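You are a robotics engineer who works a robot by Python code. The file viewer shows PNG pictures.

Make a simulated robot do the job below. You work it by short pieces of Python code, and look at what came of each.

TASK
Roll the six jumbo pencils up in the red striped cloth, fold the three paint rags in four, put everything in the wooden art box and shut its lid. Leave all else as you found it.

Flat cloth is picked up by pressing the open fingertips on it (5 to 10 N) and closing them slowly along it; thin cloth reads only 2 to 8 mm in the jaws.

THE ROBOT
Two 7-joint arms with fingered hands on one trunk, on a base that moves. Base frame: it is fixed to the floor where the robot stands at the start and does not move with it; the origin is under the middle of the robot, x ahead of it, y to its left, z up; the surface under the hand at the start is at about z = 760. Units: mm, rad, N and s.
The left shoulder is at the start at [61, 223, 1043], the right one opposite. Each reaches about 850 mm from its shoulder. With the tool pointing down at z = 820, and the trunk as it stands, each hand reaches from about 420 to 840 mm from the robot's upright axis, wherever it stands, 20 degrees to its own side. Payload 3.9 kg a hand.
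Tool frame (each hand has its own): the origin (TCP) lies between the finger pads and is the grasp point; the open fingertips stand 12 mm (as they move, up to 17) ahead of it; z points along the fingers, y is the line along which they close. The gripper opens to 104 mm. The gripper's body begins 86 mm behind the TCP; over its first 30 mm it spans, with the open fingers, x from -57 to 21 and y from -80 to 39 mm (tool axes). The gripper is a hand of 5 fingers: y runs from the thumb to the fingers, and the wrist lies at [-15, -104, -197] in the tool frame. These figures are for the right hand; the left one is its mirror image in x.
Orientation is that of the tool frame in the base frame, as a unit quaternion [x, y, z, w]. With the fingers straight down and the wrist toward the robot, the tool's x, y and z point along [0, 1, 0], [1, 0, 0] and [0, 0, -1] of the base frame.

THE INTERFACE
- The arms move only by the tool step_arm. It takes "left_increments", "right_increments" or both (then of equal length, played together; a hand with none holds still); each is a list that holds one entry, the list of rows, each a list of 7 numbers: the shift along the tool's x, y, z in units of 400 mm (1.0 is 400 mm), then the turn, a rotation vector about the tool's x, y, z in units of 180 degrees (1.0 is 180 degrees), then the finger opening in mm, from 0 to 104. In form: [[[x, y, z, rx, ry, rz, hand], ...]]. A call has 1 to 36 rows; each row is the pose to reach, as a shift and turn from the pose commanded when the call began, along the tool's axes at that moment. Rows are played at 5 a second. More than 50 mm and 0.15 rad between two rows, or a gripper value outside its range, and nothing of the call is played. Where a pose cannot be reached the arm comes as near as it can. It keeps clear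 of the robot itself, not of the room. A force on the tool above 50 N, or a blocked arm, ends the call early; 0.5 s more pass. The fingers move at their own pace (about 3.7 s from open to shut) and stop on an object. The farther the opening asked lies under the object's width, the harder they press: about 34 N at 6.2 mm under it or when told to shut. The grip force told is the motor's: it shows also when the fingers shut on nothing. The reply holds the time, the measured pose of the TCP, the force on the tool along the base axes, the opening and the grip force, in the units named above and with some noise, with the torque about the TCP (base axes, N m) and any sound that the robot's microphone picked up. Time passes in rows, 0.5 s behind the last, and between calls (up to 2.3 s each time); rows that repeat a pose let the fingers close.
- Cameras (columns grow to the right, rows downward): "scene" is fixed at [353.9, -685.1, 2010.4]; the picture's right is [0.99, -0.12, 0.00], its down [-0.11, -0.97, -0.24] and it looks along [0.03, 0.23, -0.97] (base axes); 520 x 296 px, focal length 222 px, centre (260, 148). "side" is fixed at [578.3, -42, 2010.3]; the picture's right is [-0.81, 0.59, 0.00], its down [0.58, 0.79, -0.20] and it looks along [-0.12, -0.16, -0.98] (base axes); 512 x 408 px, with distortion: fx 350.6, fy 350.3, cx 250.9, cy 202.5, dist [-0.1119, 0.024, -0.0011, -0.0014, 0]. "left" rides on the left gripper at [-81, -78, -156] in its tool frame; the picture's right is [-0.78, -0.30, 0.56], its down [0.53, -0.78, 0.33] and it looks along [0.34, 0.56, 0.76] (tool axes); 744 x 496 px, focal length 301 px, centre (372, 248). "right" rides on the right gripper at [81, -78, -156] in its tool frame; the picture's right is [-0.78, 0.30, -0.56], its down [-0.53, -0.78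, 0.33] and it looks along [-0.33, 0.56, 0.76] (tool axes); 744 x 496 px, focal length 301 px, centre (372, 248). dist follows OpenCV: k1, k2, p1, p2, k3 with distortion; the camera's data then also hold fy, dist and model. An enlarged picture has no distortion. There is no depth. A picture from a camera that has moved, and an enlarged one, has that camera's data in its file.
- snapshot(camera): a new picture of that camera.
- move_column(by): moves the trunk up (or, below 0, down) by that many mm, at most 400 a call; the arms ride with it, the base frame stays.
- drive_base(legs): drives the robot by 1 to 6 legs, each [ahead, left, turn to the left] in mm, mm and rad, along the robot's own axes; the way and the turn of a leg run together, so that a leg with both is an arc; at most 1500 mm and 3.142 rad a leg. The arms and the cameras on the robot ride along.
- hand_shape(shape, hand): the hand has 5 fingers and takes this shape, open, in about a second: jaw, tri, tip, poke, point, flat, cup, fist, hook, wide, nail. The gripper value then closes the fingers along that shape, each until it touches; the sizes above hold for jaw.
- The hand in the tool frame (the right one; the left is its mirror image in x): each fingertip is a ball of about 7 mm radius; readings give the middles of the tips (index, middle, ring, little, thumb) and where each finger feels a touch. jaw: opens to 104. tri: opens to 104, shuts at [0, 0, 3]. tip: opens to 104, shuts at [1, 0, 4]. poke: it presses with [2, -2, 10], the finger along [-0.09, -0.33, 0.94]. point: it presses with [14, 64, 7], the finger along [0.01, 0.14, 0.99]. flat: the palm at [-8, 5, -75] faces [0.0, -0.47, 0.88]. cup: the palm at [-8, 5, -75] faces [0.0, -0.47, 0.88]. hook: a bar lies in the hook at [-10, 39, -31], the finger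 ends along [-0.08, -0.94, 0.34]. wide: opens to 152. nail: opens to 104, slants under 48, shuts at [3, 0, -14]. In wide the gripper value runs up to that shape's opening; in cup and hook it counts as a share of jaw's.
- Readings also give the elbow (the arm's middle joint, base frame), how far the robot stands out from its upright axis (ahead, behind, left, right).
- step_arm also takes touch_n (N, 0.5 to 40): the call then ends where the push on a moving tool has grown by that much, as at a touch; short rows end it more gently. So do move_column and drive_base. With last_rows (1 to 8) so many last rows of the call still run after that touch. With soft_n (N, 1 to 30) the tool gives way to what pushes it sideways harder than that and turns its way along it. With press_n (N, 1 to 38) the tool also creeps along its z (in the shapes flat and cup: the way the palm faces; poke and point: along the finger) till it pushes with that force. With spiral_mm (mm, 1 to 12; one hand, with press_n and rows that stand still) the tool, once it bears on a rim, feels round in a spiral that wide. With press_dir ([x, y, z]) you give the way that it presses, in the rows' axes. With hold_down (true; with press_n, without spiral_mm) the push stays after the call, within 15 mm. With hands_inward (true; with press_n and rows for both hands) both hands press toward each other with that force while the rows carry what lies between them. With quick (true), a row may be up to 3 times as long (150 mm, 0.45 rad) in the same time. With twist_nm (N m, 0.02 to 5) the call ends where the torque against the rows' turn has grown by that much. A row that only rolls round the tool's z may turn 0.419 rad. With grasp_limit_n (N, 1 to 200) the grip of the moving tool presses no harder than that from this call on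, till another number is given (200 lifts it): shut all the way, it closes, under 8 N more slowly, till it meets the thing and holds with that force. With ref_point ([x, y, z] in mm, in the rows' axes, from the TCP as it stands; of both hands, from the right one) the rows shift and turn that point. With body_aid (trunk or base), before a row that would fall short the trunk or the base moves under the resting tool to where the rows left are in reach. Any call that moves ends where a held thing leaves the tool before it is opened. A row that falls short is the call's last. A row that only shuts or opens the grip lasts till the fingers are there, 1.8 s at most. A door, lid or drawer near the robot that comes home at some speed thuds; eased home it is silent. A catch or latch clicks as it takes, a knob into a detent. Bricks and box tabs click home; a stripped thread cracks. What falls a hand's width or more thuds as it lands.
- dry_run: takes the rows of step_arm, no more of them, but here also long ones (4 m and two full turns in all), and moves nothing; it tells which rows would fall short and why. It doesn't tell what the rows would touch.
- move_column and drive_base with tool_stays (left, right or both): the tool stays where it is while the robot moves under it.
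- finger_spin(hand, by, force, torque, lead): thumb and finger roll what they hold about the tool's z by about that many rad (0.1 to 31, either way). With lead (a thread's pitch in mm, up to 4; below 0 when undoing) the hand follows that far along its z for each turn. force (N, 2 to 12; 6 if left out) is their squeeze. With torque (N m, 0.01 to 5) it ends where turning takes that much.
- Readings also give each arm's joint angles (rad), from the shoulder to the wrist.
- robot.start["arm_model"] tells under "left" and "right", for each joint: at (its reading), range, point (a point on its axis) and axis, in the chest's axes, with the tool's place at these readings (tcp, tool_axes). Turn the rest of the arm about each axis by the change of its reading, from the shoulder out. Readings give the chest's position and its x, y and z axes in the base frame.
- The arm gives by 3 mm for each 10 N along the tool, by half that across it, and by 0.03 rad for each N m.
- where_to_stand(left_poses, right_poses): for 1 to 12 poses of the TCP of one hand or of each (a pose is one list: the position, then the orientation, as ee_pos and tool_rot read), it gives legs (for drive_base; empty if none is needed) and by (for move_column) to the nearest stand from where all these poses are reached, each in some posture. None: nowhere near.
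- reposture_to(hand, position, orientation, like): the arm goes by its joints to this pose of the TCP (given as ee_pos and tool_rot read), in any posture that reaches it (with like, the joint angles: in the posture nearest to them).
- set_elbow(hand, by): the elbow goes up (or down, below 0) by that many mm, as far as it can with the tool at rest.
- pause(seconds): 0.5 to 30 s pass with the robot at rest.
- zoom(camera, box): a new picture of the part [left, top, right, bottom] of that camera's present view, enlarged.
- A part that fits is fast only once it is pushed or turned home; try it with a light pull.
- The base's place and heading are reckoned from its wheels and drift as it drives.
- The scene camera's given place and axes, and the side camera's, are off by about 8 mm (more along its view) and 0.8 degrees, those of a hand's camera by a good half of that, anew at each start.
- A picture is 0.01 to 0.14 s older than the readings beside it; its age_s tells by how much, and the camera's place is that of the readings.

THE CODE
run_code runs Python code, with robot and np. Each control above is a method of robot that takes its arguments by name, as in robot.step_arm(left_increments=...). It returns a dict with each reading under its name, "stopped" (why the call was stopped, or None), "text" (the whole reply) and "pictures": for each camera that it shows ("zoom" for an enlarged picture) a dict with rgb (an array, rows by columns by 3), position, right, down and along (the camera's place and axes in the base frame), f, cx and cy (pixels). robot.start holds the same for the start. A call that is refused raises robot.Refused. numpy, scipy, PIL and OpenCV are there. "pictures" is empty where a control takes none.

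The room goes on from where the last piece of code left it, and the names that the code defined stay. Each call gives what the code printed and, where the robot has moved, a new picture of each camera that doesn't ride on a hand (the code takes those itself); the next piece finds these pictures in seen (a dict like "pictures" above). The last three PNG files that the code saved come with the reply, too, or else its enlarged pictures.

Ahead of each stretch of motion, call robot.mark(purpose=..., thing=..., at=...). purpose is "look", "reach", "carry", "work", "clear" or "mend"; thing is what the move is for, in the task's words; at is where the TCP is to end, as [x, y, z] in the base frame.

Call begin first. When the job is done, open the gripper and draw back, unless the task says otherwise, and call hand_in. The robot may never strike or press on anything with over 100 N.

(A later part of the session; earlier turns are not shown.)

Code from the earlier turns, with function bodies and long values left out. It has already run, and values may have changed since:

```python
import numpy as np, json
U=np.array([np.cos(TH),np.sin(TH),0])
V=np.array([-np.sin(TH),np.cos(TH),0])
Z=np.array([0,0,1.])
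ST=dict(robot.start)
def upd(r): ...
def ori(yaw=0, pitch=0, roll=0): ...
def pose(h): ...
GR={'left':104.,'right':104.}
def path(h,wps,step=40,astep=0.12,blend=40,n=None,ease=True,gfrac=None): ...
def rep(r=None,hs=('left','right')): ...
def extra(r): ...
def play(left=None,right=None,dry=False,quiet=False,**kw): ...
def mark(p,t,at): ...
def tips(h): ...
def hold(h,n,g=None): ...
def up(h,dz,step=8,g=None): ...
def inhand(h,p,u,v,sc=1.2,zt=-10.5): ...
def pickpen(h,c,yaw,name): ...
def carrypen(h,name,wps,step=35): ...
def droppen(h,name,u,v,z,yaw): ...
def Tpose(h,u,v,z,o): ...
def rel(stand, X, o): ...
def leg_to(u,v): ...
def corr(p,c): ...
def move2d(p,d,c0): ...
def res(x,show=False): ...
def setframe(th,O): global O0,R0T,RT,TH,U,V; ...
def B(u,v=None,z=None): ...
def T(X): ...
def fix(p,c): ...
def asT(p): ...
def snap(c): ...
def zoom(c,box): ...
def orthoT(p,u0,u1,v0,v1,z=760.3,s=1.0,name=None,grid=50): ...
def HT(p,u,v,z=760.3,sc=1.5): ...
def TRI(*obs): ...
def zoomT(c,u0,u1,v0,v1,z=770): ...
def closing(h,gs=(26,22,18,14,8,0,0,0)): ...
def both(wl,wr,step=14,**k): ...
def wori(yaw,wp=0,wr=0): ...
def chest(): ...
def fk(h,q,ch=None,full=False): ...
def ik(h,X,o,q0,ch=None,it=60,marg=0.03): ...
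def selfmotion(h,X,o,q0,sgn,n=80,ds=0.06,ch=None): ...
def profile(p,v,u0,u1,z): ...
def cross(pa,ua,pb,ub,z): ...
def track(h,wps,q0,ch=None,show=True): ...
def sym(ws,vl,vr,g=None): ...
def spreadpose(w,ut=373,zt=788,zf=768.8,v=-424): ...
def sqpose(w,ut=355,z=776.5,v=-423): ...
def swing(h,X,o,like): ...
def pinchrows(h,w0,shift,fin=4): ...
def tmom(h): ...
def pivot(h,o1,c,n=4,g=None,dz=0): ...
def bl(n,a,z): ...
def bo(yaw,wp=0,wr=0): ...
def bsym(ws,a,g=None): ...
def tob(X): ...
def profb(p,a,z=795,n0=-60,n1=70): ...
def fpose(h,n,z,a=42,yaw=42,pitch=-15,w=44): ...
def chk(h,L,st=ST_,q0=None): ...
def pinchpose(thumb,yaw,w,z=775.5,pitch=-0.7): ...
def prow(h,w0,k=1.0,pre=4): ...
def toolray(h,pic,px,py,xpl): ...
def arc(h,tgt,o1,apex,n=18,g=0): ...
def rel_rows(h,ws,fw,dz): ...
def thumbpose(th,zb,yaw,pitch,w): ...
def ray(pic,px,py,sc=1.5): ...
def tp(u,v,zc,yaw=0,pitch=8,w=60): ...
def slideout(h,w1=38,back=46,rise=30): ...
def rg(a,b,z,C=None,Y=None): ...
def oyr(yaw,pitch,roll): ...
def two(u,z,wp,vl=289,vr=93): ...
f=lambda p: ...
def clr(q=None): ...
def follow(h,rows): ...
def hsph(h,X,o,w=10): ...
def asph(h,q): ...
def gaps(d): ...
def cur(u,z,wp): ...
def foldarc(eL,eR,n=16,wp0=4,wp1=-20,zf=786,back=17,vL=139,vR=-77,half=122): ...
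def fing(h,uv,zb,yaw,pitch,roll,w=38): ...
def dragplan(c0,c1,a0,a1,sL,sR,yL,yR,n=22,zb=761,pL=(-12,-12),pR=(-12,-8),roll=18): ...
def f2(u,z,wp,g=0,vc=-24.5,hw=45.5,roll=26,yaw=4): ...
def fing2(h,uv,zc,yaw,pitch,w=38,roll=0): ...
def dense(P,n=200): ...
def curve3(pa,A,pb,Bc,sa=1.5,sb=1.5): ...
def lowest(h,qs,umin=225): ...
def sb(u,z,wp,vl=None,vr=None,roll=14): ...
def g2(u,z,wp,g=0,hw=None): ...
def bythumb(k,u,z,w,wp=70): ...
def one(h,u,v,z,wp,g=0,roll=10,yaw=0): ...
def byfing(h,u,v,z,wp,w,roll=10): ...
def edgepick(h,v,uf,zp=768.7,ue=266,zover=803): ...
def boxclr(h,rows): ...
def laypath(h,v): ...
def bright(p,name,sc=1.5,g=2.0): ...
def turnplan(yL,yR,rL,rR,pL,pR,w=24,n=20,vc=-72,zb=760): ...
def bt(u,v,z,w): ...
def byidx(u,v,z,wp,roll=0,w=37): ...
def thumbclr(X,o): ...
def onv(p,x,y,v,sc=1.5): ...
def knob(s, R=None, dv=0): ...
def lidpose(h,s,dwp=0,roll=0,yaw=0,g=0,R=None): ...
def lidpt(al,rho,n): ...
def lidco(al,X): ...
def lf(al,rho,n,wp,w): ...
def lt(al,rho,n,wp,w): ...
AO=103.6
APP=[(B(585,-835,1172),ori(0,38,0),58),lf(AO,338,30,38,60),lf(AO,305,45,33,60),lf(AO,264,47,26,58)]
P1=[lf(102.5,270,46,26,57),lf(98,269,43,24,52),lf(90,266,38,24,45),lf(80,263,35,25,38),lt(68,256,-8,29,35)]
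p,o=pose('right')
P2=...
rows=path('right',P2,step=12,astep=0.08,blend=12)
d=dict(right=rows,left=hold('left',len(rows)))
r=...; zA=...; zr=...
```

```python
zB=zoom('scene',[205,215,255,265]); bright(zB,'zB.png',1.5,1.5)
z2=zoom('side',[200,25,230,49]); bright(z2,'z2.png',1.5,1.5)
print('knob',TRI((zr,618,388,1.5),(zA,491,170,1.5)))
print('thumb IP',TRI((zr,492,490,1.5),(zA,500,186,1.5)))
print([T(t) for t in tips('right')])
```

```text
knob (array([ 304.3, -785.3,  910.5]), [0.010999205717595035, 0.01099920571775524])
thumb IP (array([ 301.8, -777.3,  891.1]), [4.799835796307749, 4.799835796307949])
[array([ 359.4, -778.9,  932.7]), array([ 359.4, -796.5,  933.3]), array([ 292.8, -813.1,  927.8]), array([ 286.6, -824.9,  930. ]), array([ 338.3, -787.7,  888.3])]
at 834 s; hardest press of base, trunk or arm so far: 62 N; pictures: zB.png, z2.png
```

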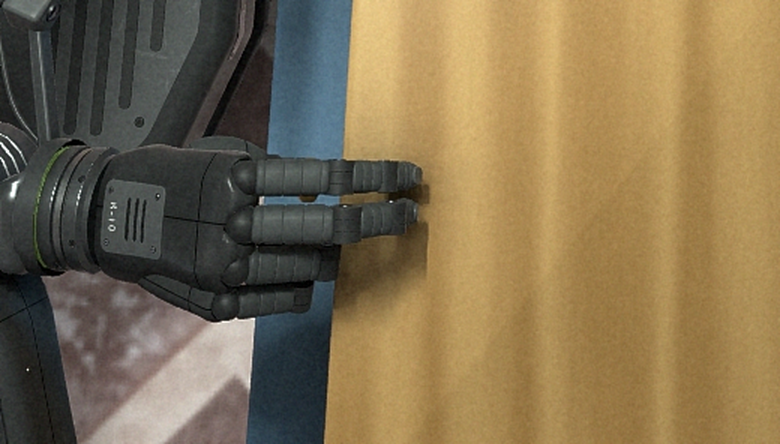

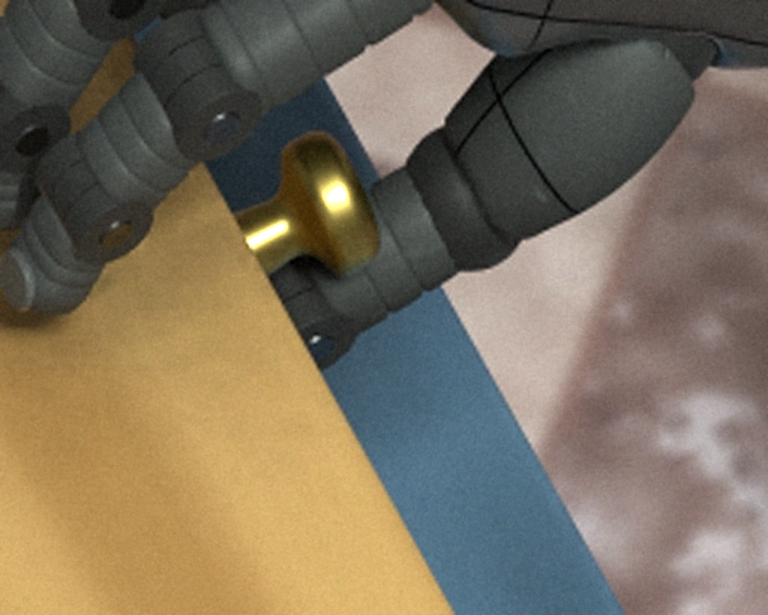

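```python
o=ori(0,67,0)
def th(u,z): return (B(u,-786,z)-o.apply([0,-(35/2+8),2.5]),o,35)
r1=[th(u,z) for u,z in[(335,888),(330,888),(325,888),(321,888),(318,888),(315,887),(313,885)]]
r2=[th(312.5,z) for z in(882,878,874,870.5,867.5,865,863,861,859,857,855,853.5)]
r=play(right=r1+r2,dry=True)
if 'every row' in r['text']:
    mark('work','lid of the wooden art box',r2[-1][0])
    r=play(right=r1+r2,touch_n=7)
    print(r['text'][-900:])
    print([T(t) for t in tips('right')])
    zr=zoom('right',[230,200,530,440]); bright(zr,'zr.png',1.5,1.8)
    pl=snap('left'); bright(pl,'l.png',1.5,1.5)
```

```text
DRY every row is in reach
right fingertips at the last pose, as now bent (base frame): [[218.0, -815.0, 899.0], [216.0, -833.0, 900.0], [148.0, -839.0, 893.0], [139.0, -850.0, 895.0], [197.0, -821.0, 854.0]]
  | right_touch: [[9.6, 19.6, 7.2], [-8.9, 20.7, 7.4], -, -, -] / right joints allow a turn about the tool's z of: [1.571, -0.873] / hardest press of base, trunk or arm so far: 62 N / stops so far: 1
right T [ 320.  -786.1  879. ] F [ 2.1 -2.4  3.1] w 34.4 gf 0.1 q [0.9, 0.55, -1.58, 2.34, -1.11, -1.67, 1.39]
7.0]
right_ee_pos: [203.6, -822.6, 879.0]
right_tool_rot: [0.629, 0.545, 0.363, 0.419]
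right_contact_force: [2.1, -2.4, 3.1]
right_moment: [-0.06, 0.07, 0.4]
right_width: 34.4
right_grasp_force: 0.1
right_shape: tri
right_fingertips: [[8.6, 24.7, 4.2], [-8.9, 26.5, 4.1], [-25.1, -7.4, -54.5], [-36.9, -8.0, -61.1], [0.3, -25.0, 3.1]]
right_touch: [[9.6, 19.6, 7.2], [-8.9, 20.7, 7.4], -, -, -]
right_joint angles: [0.901, 0.553, -1.583, 2.335, -1.112, -1.674, 1.388]
right_elbow: [-32.0, -1108.0, 829.0]
right joints allow a turn about the tool's z of: [1.571, -0.873]
trunk travel left (down, up): [-170.0, 221.0]
robot x, y, heading: [-227.3, -700.0, -0.145]
stands out: [490.0, 430.0, 590.0, 440.0]
chest position: [-204.7, -699.2, 1051.4]
chest axes: [[0.9742, -0.143, -0.1748], [0.145, 0.9894, -0.001], [0.1731, -0.0244, 0.9846]]
hardest press of base, trunk or arm so far: 62 N
stops so far: 1
[array([ 333.3, -777.5,  900.2]), array([ 334. , -795. ,  901.9]), array([ 266.9, -811.3,  893.2]), array([ 260.6, -823.1,  895.2]), array([ 313.2, -785.8,  854.7])]
at 839 s; hardest press of base, trunk or arm so far: 62 N; pictures: scene, side, zr.png, l.png
```

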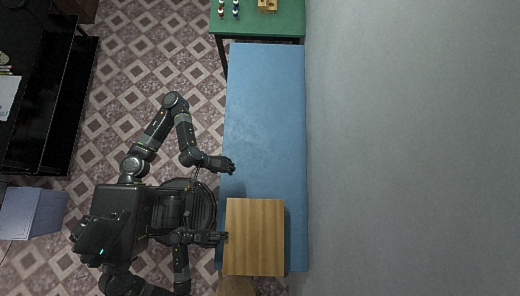

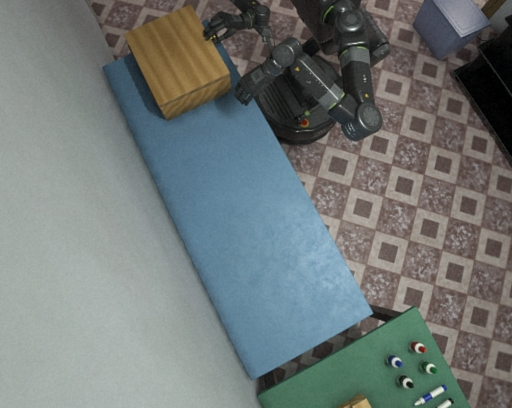

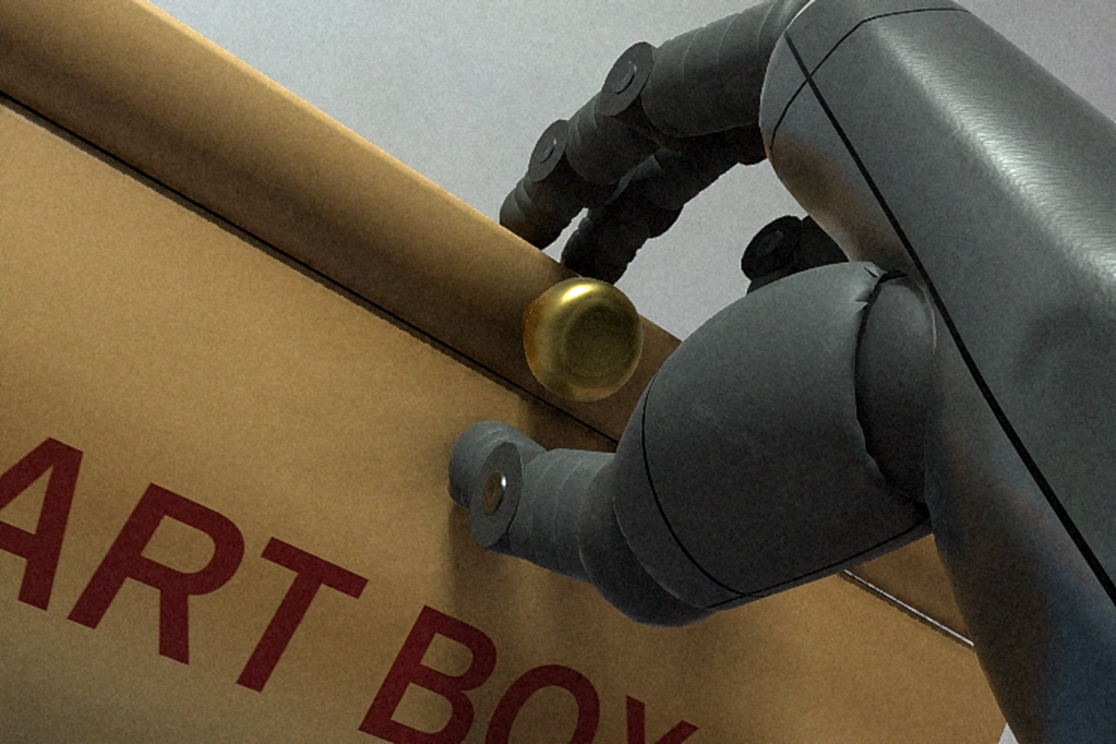

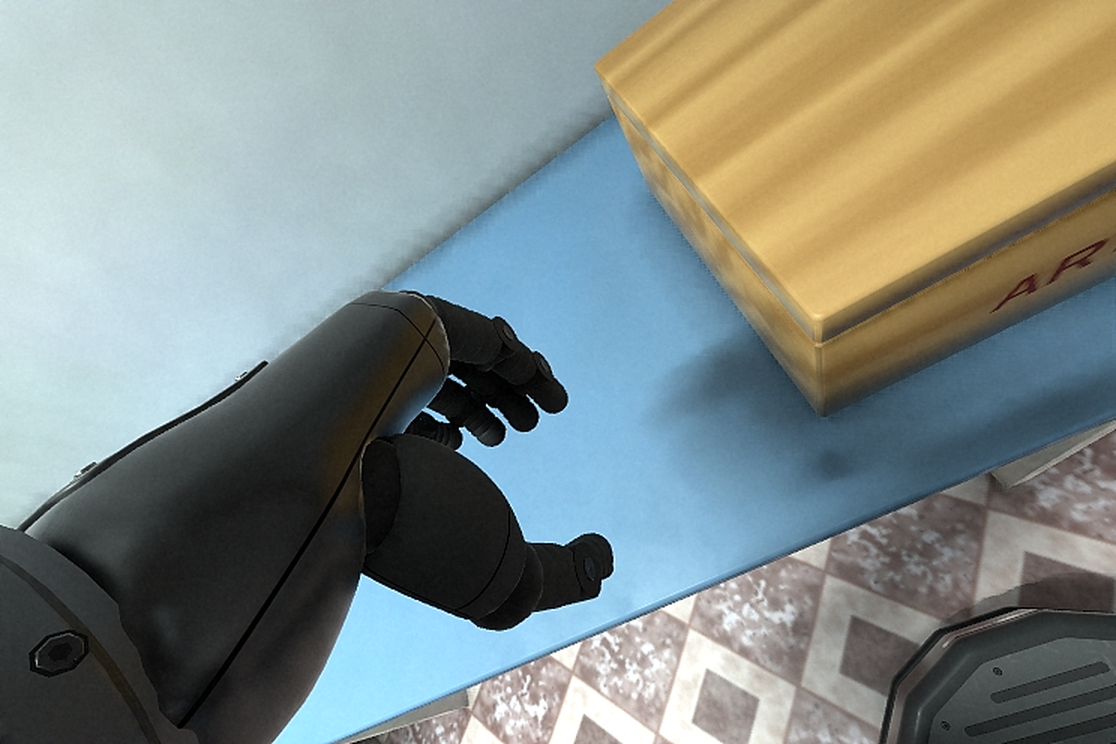

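```python
p,o=pose('right')
W=[(p-U*3+Z*1,o,47),(B(290,-790,882),ori(0,65,0),62),(B(250,-830,900),ori(0,50,4),80),(B(225,-900,935),ori(0,25,8),100)]
rows=path('right',W,step=12,astep=0.1,blend=15)
rows=[(p-U*1+Z*0.5,o,41),(p-U*3+Z*1,o,47)]+[x for x in rows if x[2]>47]
left=[(pose('left')[0]+(-U*50+V*10)*t,pose('left')[1],52+48*t) for t in np.linspace(0,1,len(rows)+1)[1:]]
for X,o_,w in rows: print(np.round(T(X+o_.apply([0,w/2+7,3.9]))),np.round(T(X+o_.apply([0,-w/2-8,2.5]))))
d=dict(left=left,right=rows); print(min(gaps(d)))
r=play(**d,dry=True)
```

```text
[ 333. -786.  903.] [ 310. -786.  852.]
[ 332. -786.  907.] [ 307. -786.  850.]
[ 330. -786.  907.] [ 304. -787.  850.]
[ 320. -788.  911.] [ 291. -788.  848.]
[ 311. -791.  915.] [ 278. -791.  846.]
[ 305. -797.  919.] [ 266. -797.  848.]
[ 299. -805.  922.] [ 255. -805.  851.]
[ 294. -813.  926.] [ 244. -813.  854.]
[ 289. -821.  930.] [ 234. -821.  858.]
[ 285. -829.  933.] [ 224. -829.  862.]
[ 283. -839.  937.] [ 215. -839.  867.]
[ 282. -849.  941.] [ 208. -848.  873.]
[ 282. -859.  944.] [ 201. -858.  879.]
[ 281. -869.  947.] [ 194. -868.  886.]
[ 280. -879.  950.] [ 188. -878.  893.]
[ 279. -889.  953.] [ 181. -889.  900.]
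[ 279. -896.  955.] [ 176. -896.  906.]
[ 278. -899.  956.] [ 173. -900.  908.]
191
DRY left hand would fall short: row 17, 18 (row 17: joint 4 at its end (1 is at the shoulder); short by 4.0 mm and 0.0 rad; the last pose is in reach with the trunk moved by -50.0 mm; with body_aid the robot looks for a place from which the rows are in reach)
right hand would fall short: row 7, 8, 9, 10, 11, 12, 13, 14, 15, 16, 17, 18 (row 7: joint 4 at its end (1 is at the shoulder); short by 9.0 mm and 0.035 rad; the last pose is in reach with the trunk moved by 200.0 mm; with body_aid the robot looks for a place from which the rows are in reach)
left fingertips at the last pose, as now bent (base frame): [[209.0, -531.0, 930.0], [211.0, -514.0, 928.0], [215.0, -497.0, 931.0], [218.0, -482.0, 941.0], [143.0, -515.0, 930.0]]
right fingertips at the last pose, as now bent (base frame): [[119.0, -915.0, 942.0], [118.0, -933.0, 941.0], [62.0, -949.0, 978.0], [57.0, -961.0, 982.0], [73.0, -918.0, 921.0]]
at 839 s; hardest press of base, trunk or arm so far: 62 N; pictures: scene, side
```

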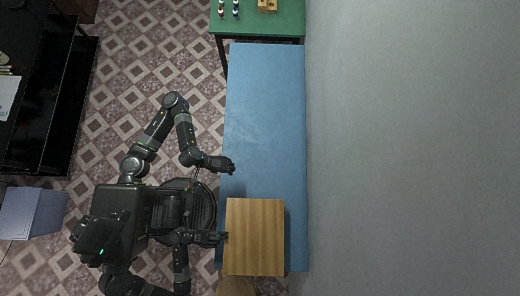

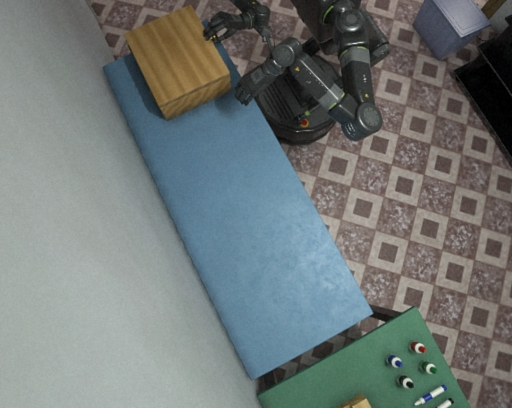

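```python
W=[(p-U*3+Z*1,o,47),(B(293,-783,884),ori(0,64,0),60),(B(300,-772,925),ori(0,48,0),72),(B(345,-790,1020),ori(0,22,0),104)]
rows=path('right',W,step=13,astep=0.1,blend=15)
rows=[(p-U*1+Z*0.5,o,41),(p-U*3+Z*1,o,47)]+[x for x in rows if x[2]>47.5]
left=[(pose('left')[0]+V*40*t,pose('left')[1],52+52*t) for t in np.linspace(0,1,len(rows)+1)[1:]]
K=np.array([301,-786,881.])
print([round(np.linalg.norm(T(X+o_.apply([0,-w/2-8,2.5]))-K)-18) for X,o_,w in rows])
d=dict(left=left,right=rows); print(len(rows),min(gaps(d)))
r=play(**d,dry=True)
if 'every row' in r['text'] and min(gaps(d))>20:
    mark('clear','lid of the wooden art box',W[-1][0])
    r=play(**d)
    pl=snap('left'); bright(pl,'l.png',1.5,1.4)
    zA=zoom('side',[100,0,280,140]); bright(zA,'zA.png',1.5,1.2)
    pr=snap('right'); bright(pr,'r.png',1.5,1.4)
```

```text
[12, 14, 13, 16, 17, 13, 11, 13, 16, 21, 29, 38, 48, 59, 71, 83, 92, 97]
18 122
DRY right hand would fall short: row 8, 9, 10, 11, 12, 13, 14, 15, 16, 17, 18 (row 8: joint 4 at its end (1 is at the shoulder); short by 12.0 mm and 0.087 rad; another posture of the arm reaches the last pose; with body_aid the robot looks for a place from which the rows are in reach)
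left fingertips at the last pose, as now bent (base frame): [[262.0, -508.0, 930.0], [265.0, -492.0, 928.0], [268.0, -475.0, 931.0], [271.0, -460.0, 941.0], [197.0, -493.0, 930.0]]
right fingertips at the last pose, as now bent (base frame): [[255.0, -825.0, 1025.0], [253.0, -843.0, 1025.0], [199.0, -851.0, 1068.0], [193.0, -862.0, 1074.0], [207.0, -827.0, 1007.0]]
at 839 s; hardest press of base, trunk or arm so far: 62 N; pictures: scene, side
```

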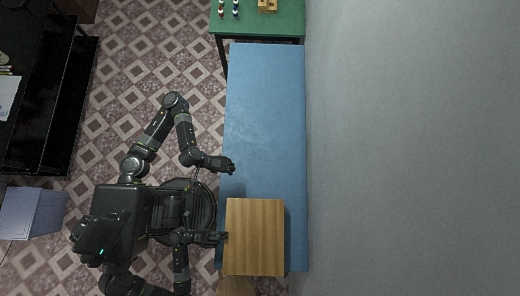

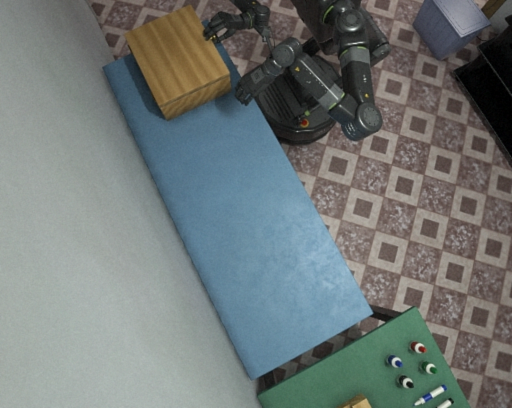

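```python
sc=snap('scene'); sd=snap('side')
zb1=zoom('scene',[0,160,140,280]); bright(zb1,'a.png',1.5,1.4)
zb2=zoom('side',[290,0,512,150]); bright(zb2,'b.png',1.5,1.4)
print(T(np.r_[ST['robot x, y, heading'][:2],0]),ST['stands out'])
```

```text
[-124.1 -727.     0. ] [490.0, 430.0, 590.0, 440.0]
at 839 s; hardest press of base, trunk or arm so far: 62 N; pictures: a.png, b.png
```

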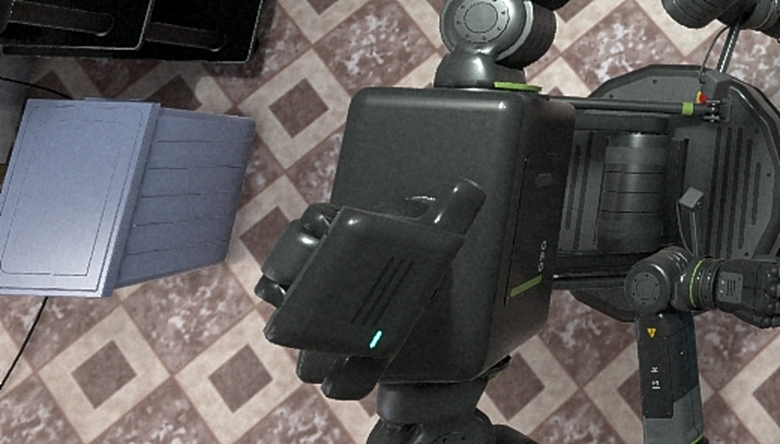

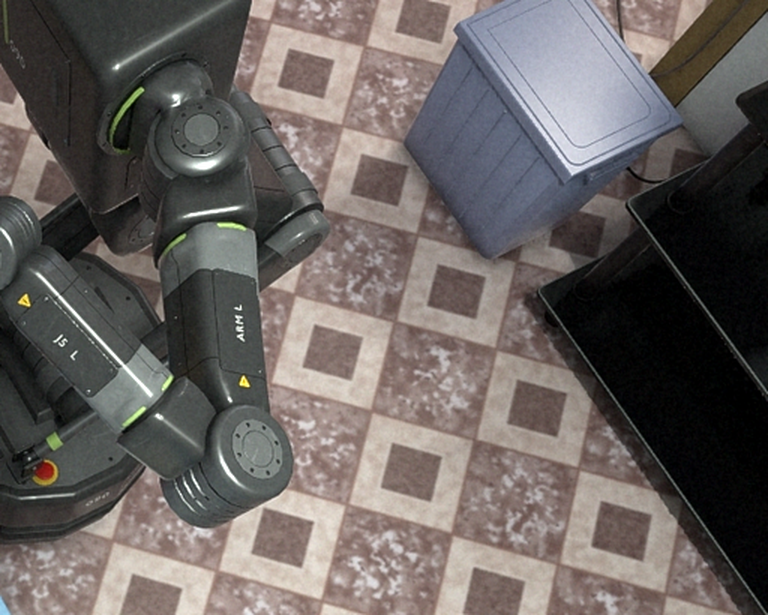

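```python
b1=TRI((zb1,256,120,1.5),(zb2,492,260,1.5)); b2=TRI((zb1,226,262,1.5),(zb2,403,142,1.5)); b3=TRI((zb1,160,104,1.5),(zb2,562,183,1.5))
print(b1,b2,b3)
room=(-124-430)-max(b1[0][0],b2[0][0],b3[0][0]); print('room',room)
ws=[41,47,52.5,58,63.5,69,74.5,80,85.5,91,96.5,102]
rows=[(p-U*min(20,2*i+1)+Z*min(4,0.5*i+0.5),o,w) for i,w in enumerate(ws)]
left=[(pose('left')[0],pose('left')[1],w) for w in np.linspace(56,104,len(ws))]
r=play(left=left,right=rows,dry=True)
if 'every row' in r['text'] and room>240:
    mark('clear','lid of the wooden art box',rows[-1][0]-U*140)
    r=play(left=left,right=rows)
    print([T(t) for t in tips('right')])
    r=upd(robot.drive_base(legs=[[-140.0,0.0,0.0]])); extra(r); rep(r)
    pl=snap('left'); bright(pl,'l.png',1.5,1.4)
    zA=zoom('side',[100,0,280,140]); bright(zA,'zA.png',1.5,1.2)
    pr=snap('right'); bright(pr,'r.png',1.5,1.4)
```

```text
(array([-1178.7,  -589.1,     1.8]), [5.555660129115314, 5.555660129115215]) (array([-1161.5,  -903.7,    16.8]), [2.870126777630283, 2.8701267776305444]) (array([-1131.5,  -568. ,   292. ]), [0.8506780711356213, 0.8506780711356667])
room 577.5307426120639
DRY every row is in reach
left fingertips at the last pose, as now bent (base frame): [[257.0, -548.0, 930.0], [259.0, -531.0, 929.0], [263.0, -514.0, 931.0], [266.0, -499.0, 941.0], [191.0, -532.0, 930.0]]
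right fingertips at the last pose, as now bent (base frame): [[199.0, -813.0, 904.0], [197.0, -830.0, 905.0], [128.0, -836.0, 897.0], [119.0, -847.0, 899.0], [178.0, -818.0, 858.0]]
  | left joints allow a turn about the tool's z of: [4.014, -2.269] / right joints allow a turn about the tool's z of: [1.571, -0.524] / hardest press of base, trunk or arm so far: 62 N / stops so far: 1
left T [ 299.8 -499.7  933.3] F [-0.4  0.  -0.5] w 95.8 gf 0.1 q [1.62, 1.2, -1.08, 2.38, 1.25, -1.52, 1.17]
right T [ 300.3 -785.7  882.7] F [ 2.  -2.6  0.9] w 96.6 gf 0.1 q [0.88, 0.54, -1.62, 2.38, -1.16, -1.72, 1.34]
[array([ 325. , -777.5,  935. ]), array([ 326.6, -793.3,  934.7]), array([ 247.3, -810.9,  897.1]), array([ 241. , -822.7,  899.1]), array([ 279.6, -785.4,  827.4])]
  | hardest press of base, trunk or arm so far: 62 N / stops so far: 1
left T [ 157.4 -499.9  933.8] F [-0.5 -0.2 -0.5] w 95.8 gf 0.1 q [1.62, 1.2, -1.08, 2.38, 1.25, -1.52, 1.17]
right T [ 158.  -786.   883.1] F [ 2.2 -2.6  0.7] w 96.6 gf 0.1 q [0.88, 0.54, -1.62, 2.38, -1.16, -1.72, 1.34]
at 845 s; hardest press of base, trunk or arm so far: 62 N; pictures: scene, side, l.png, zA.png, r.png
```

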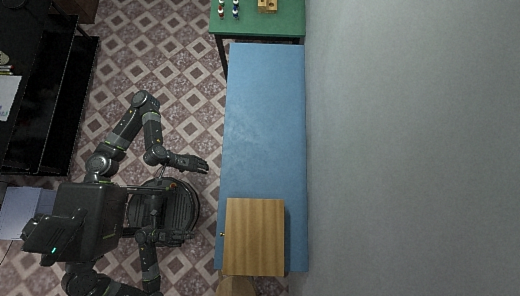

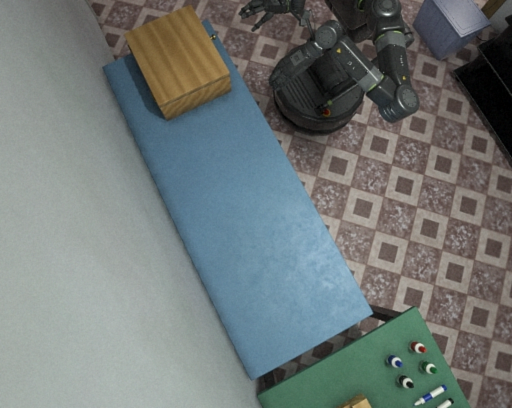

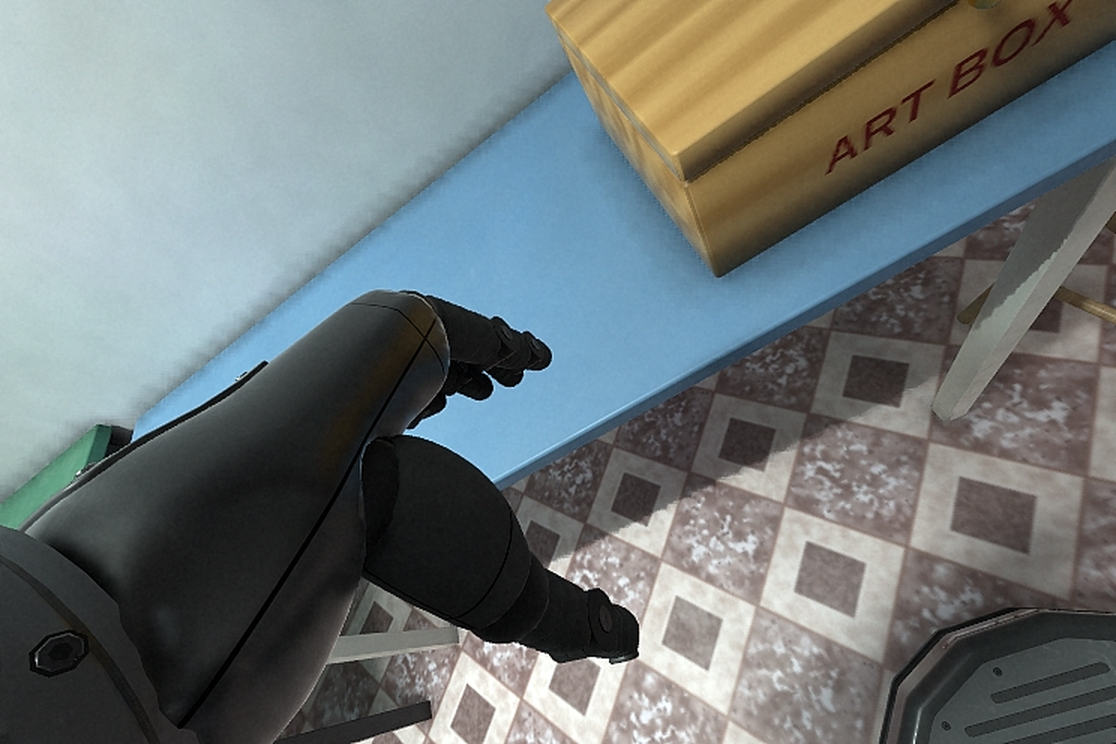

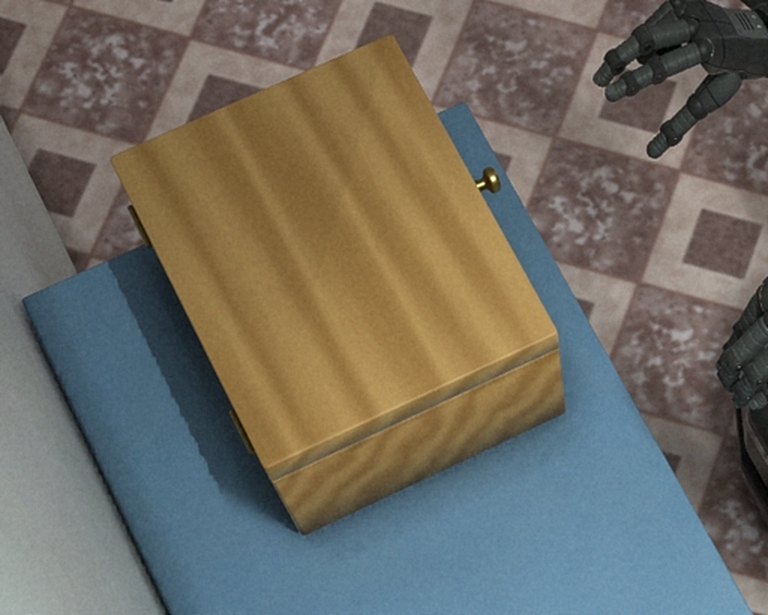

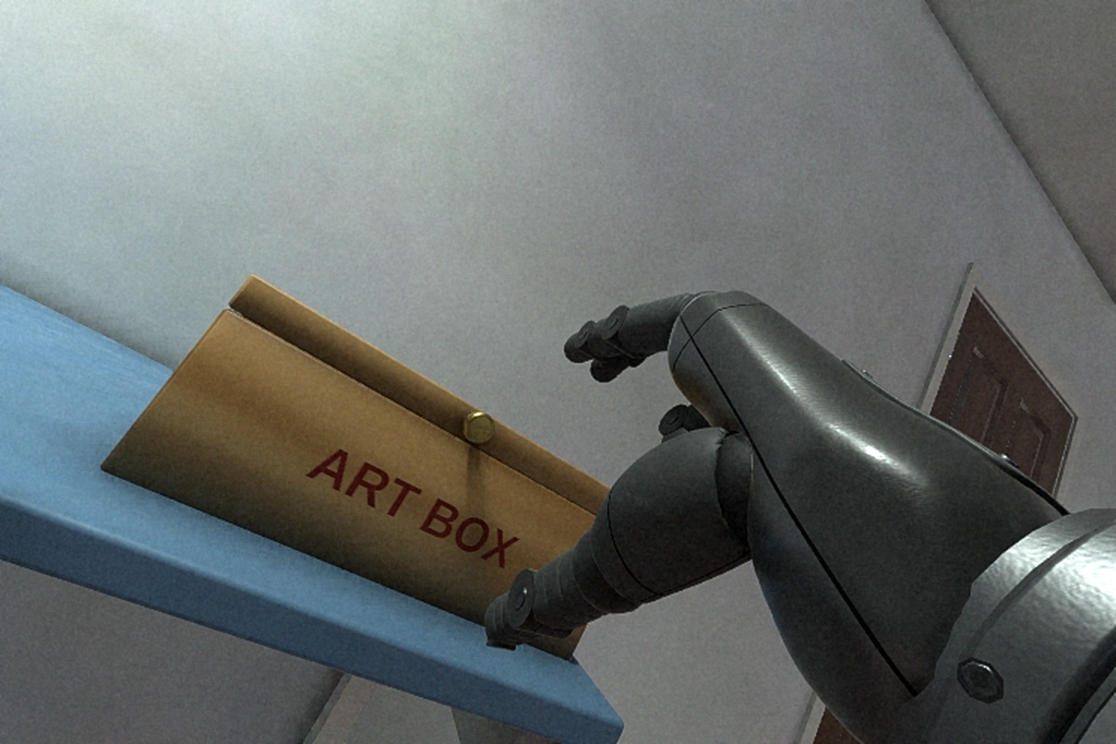

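Request:
hand_in()

```text
Handed in.
```

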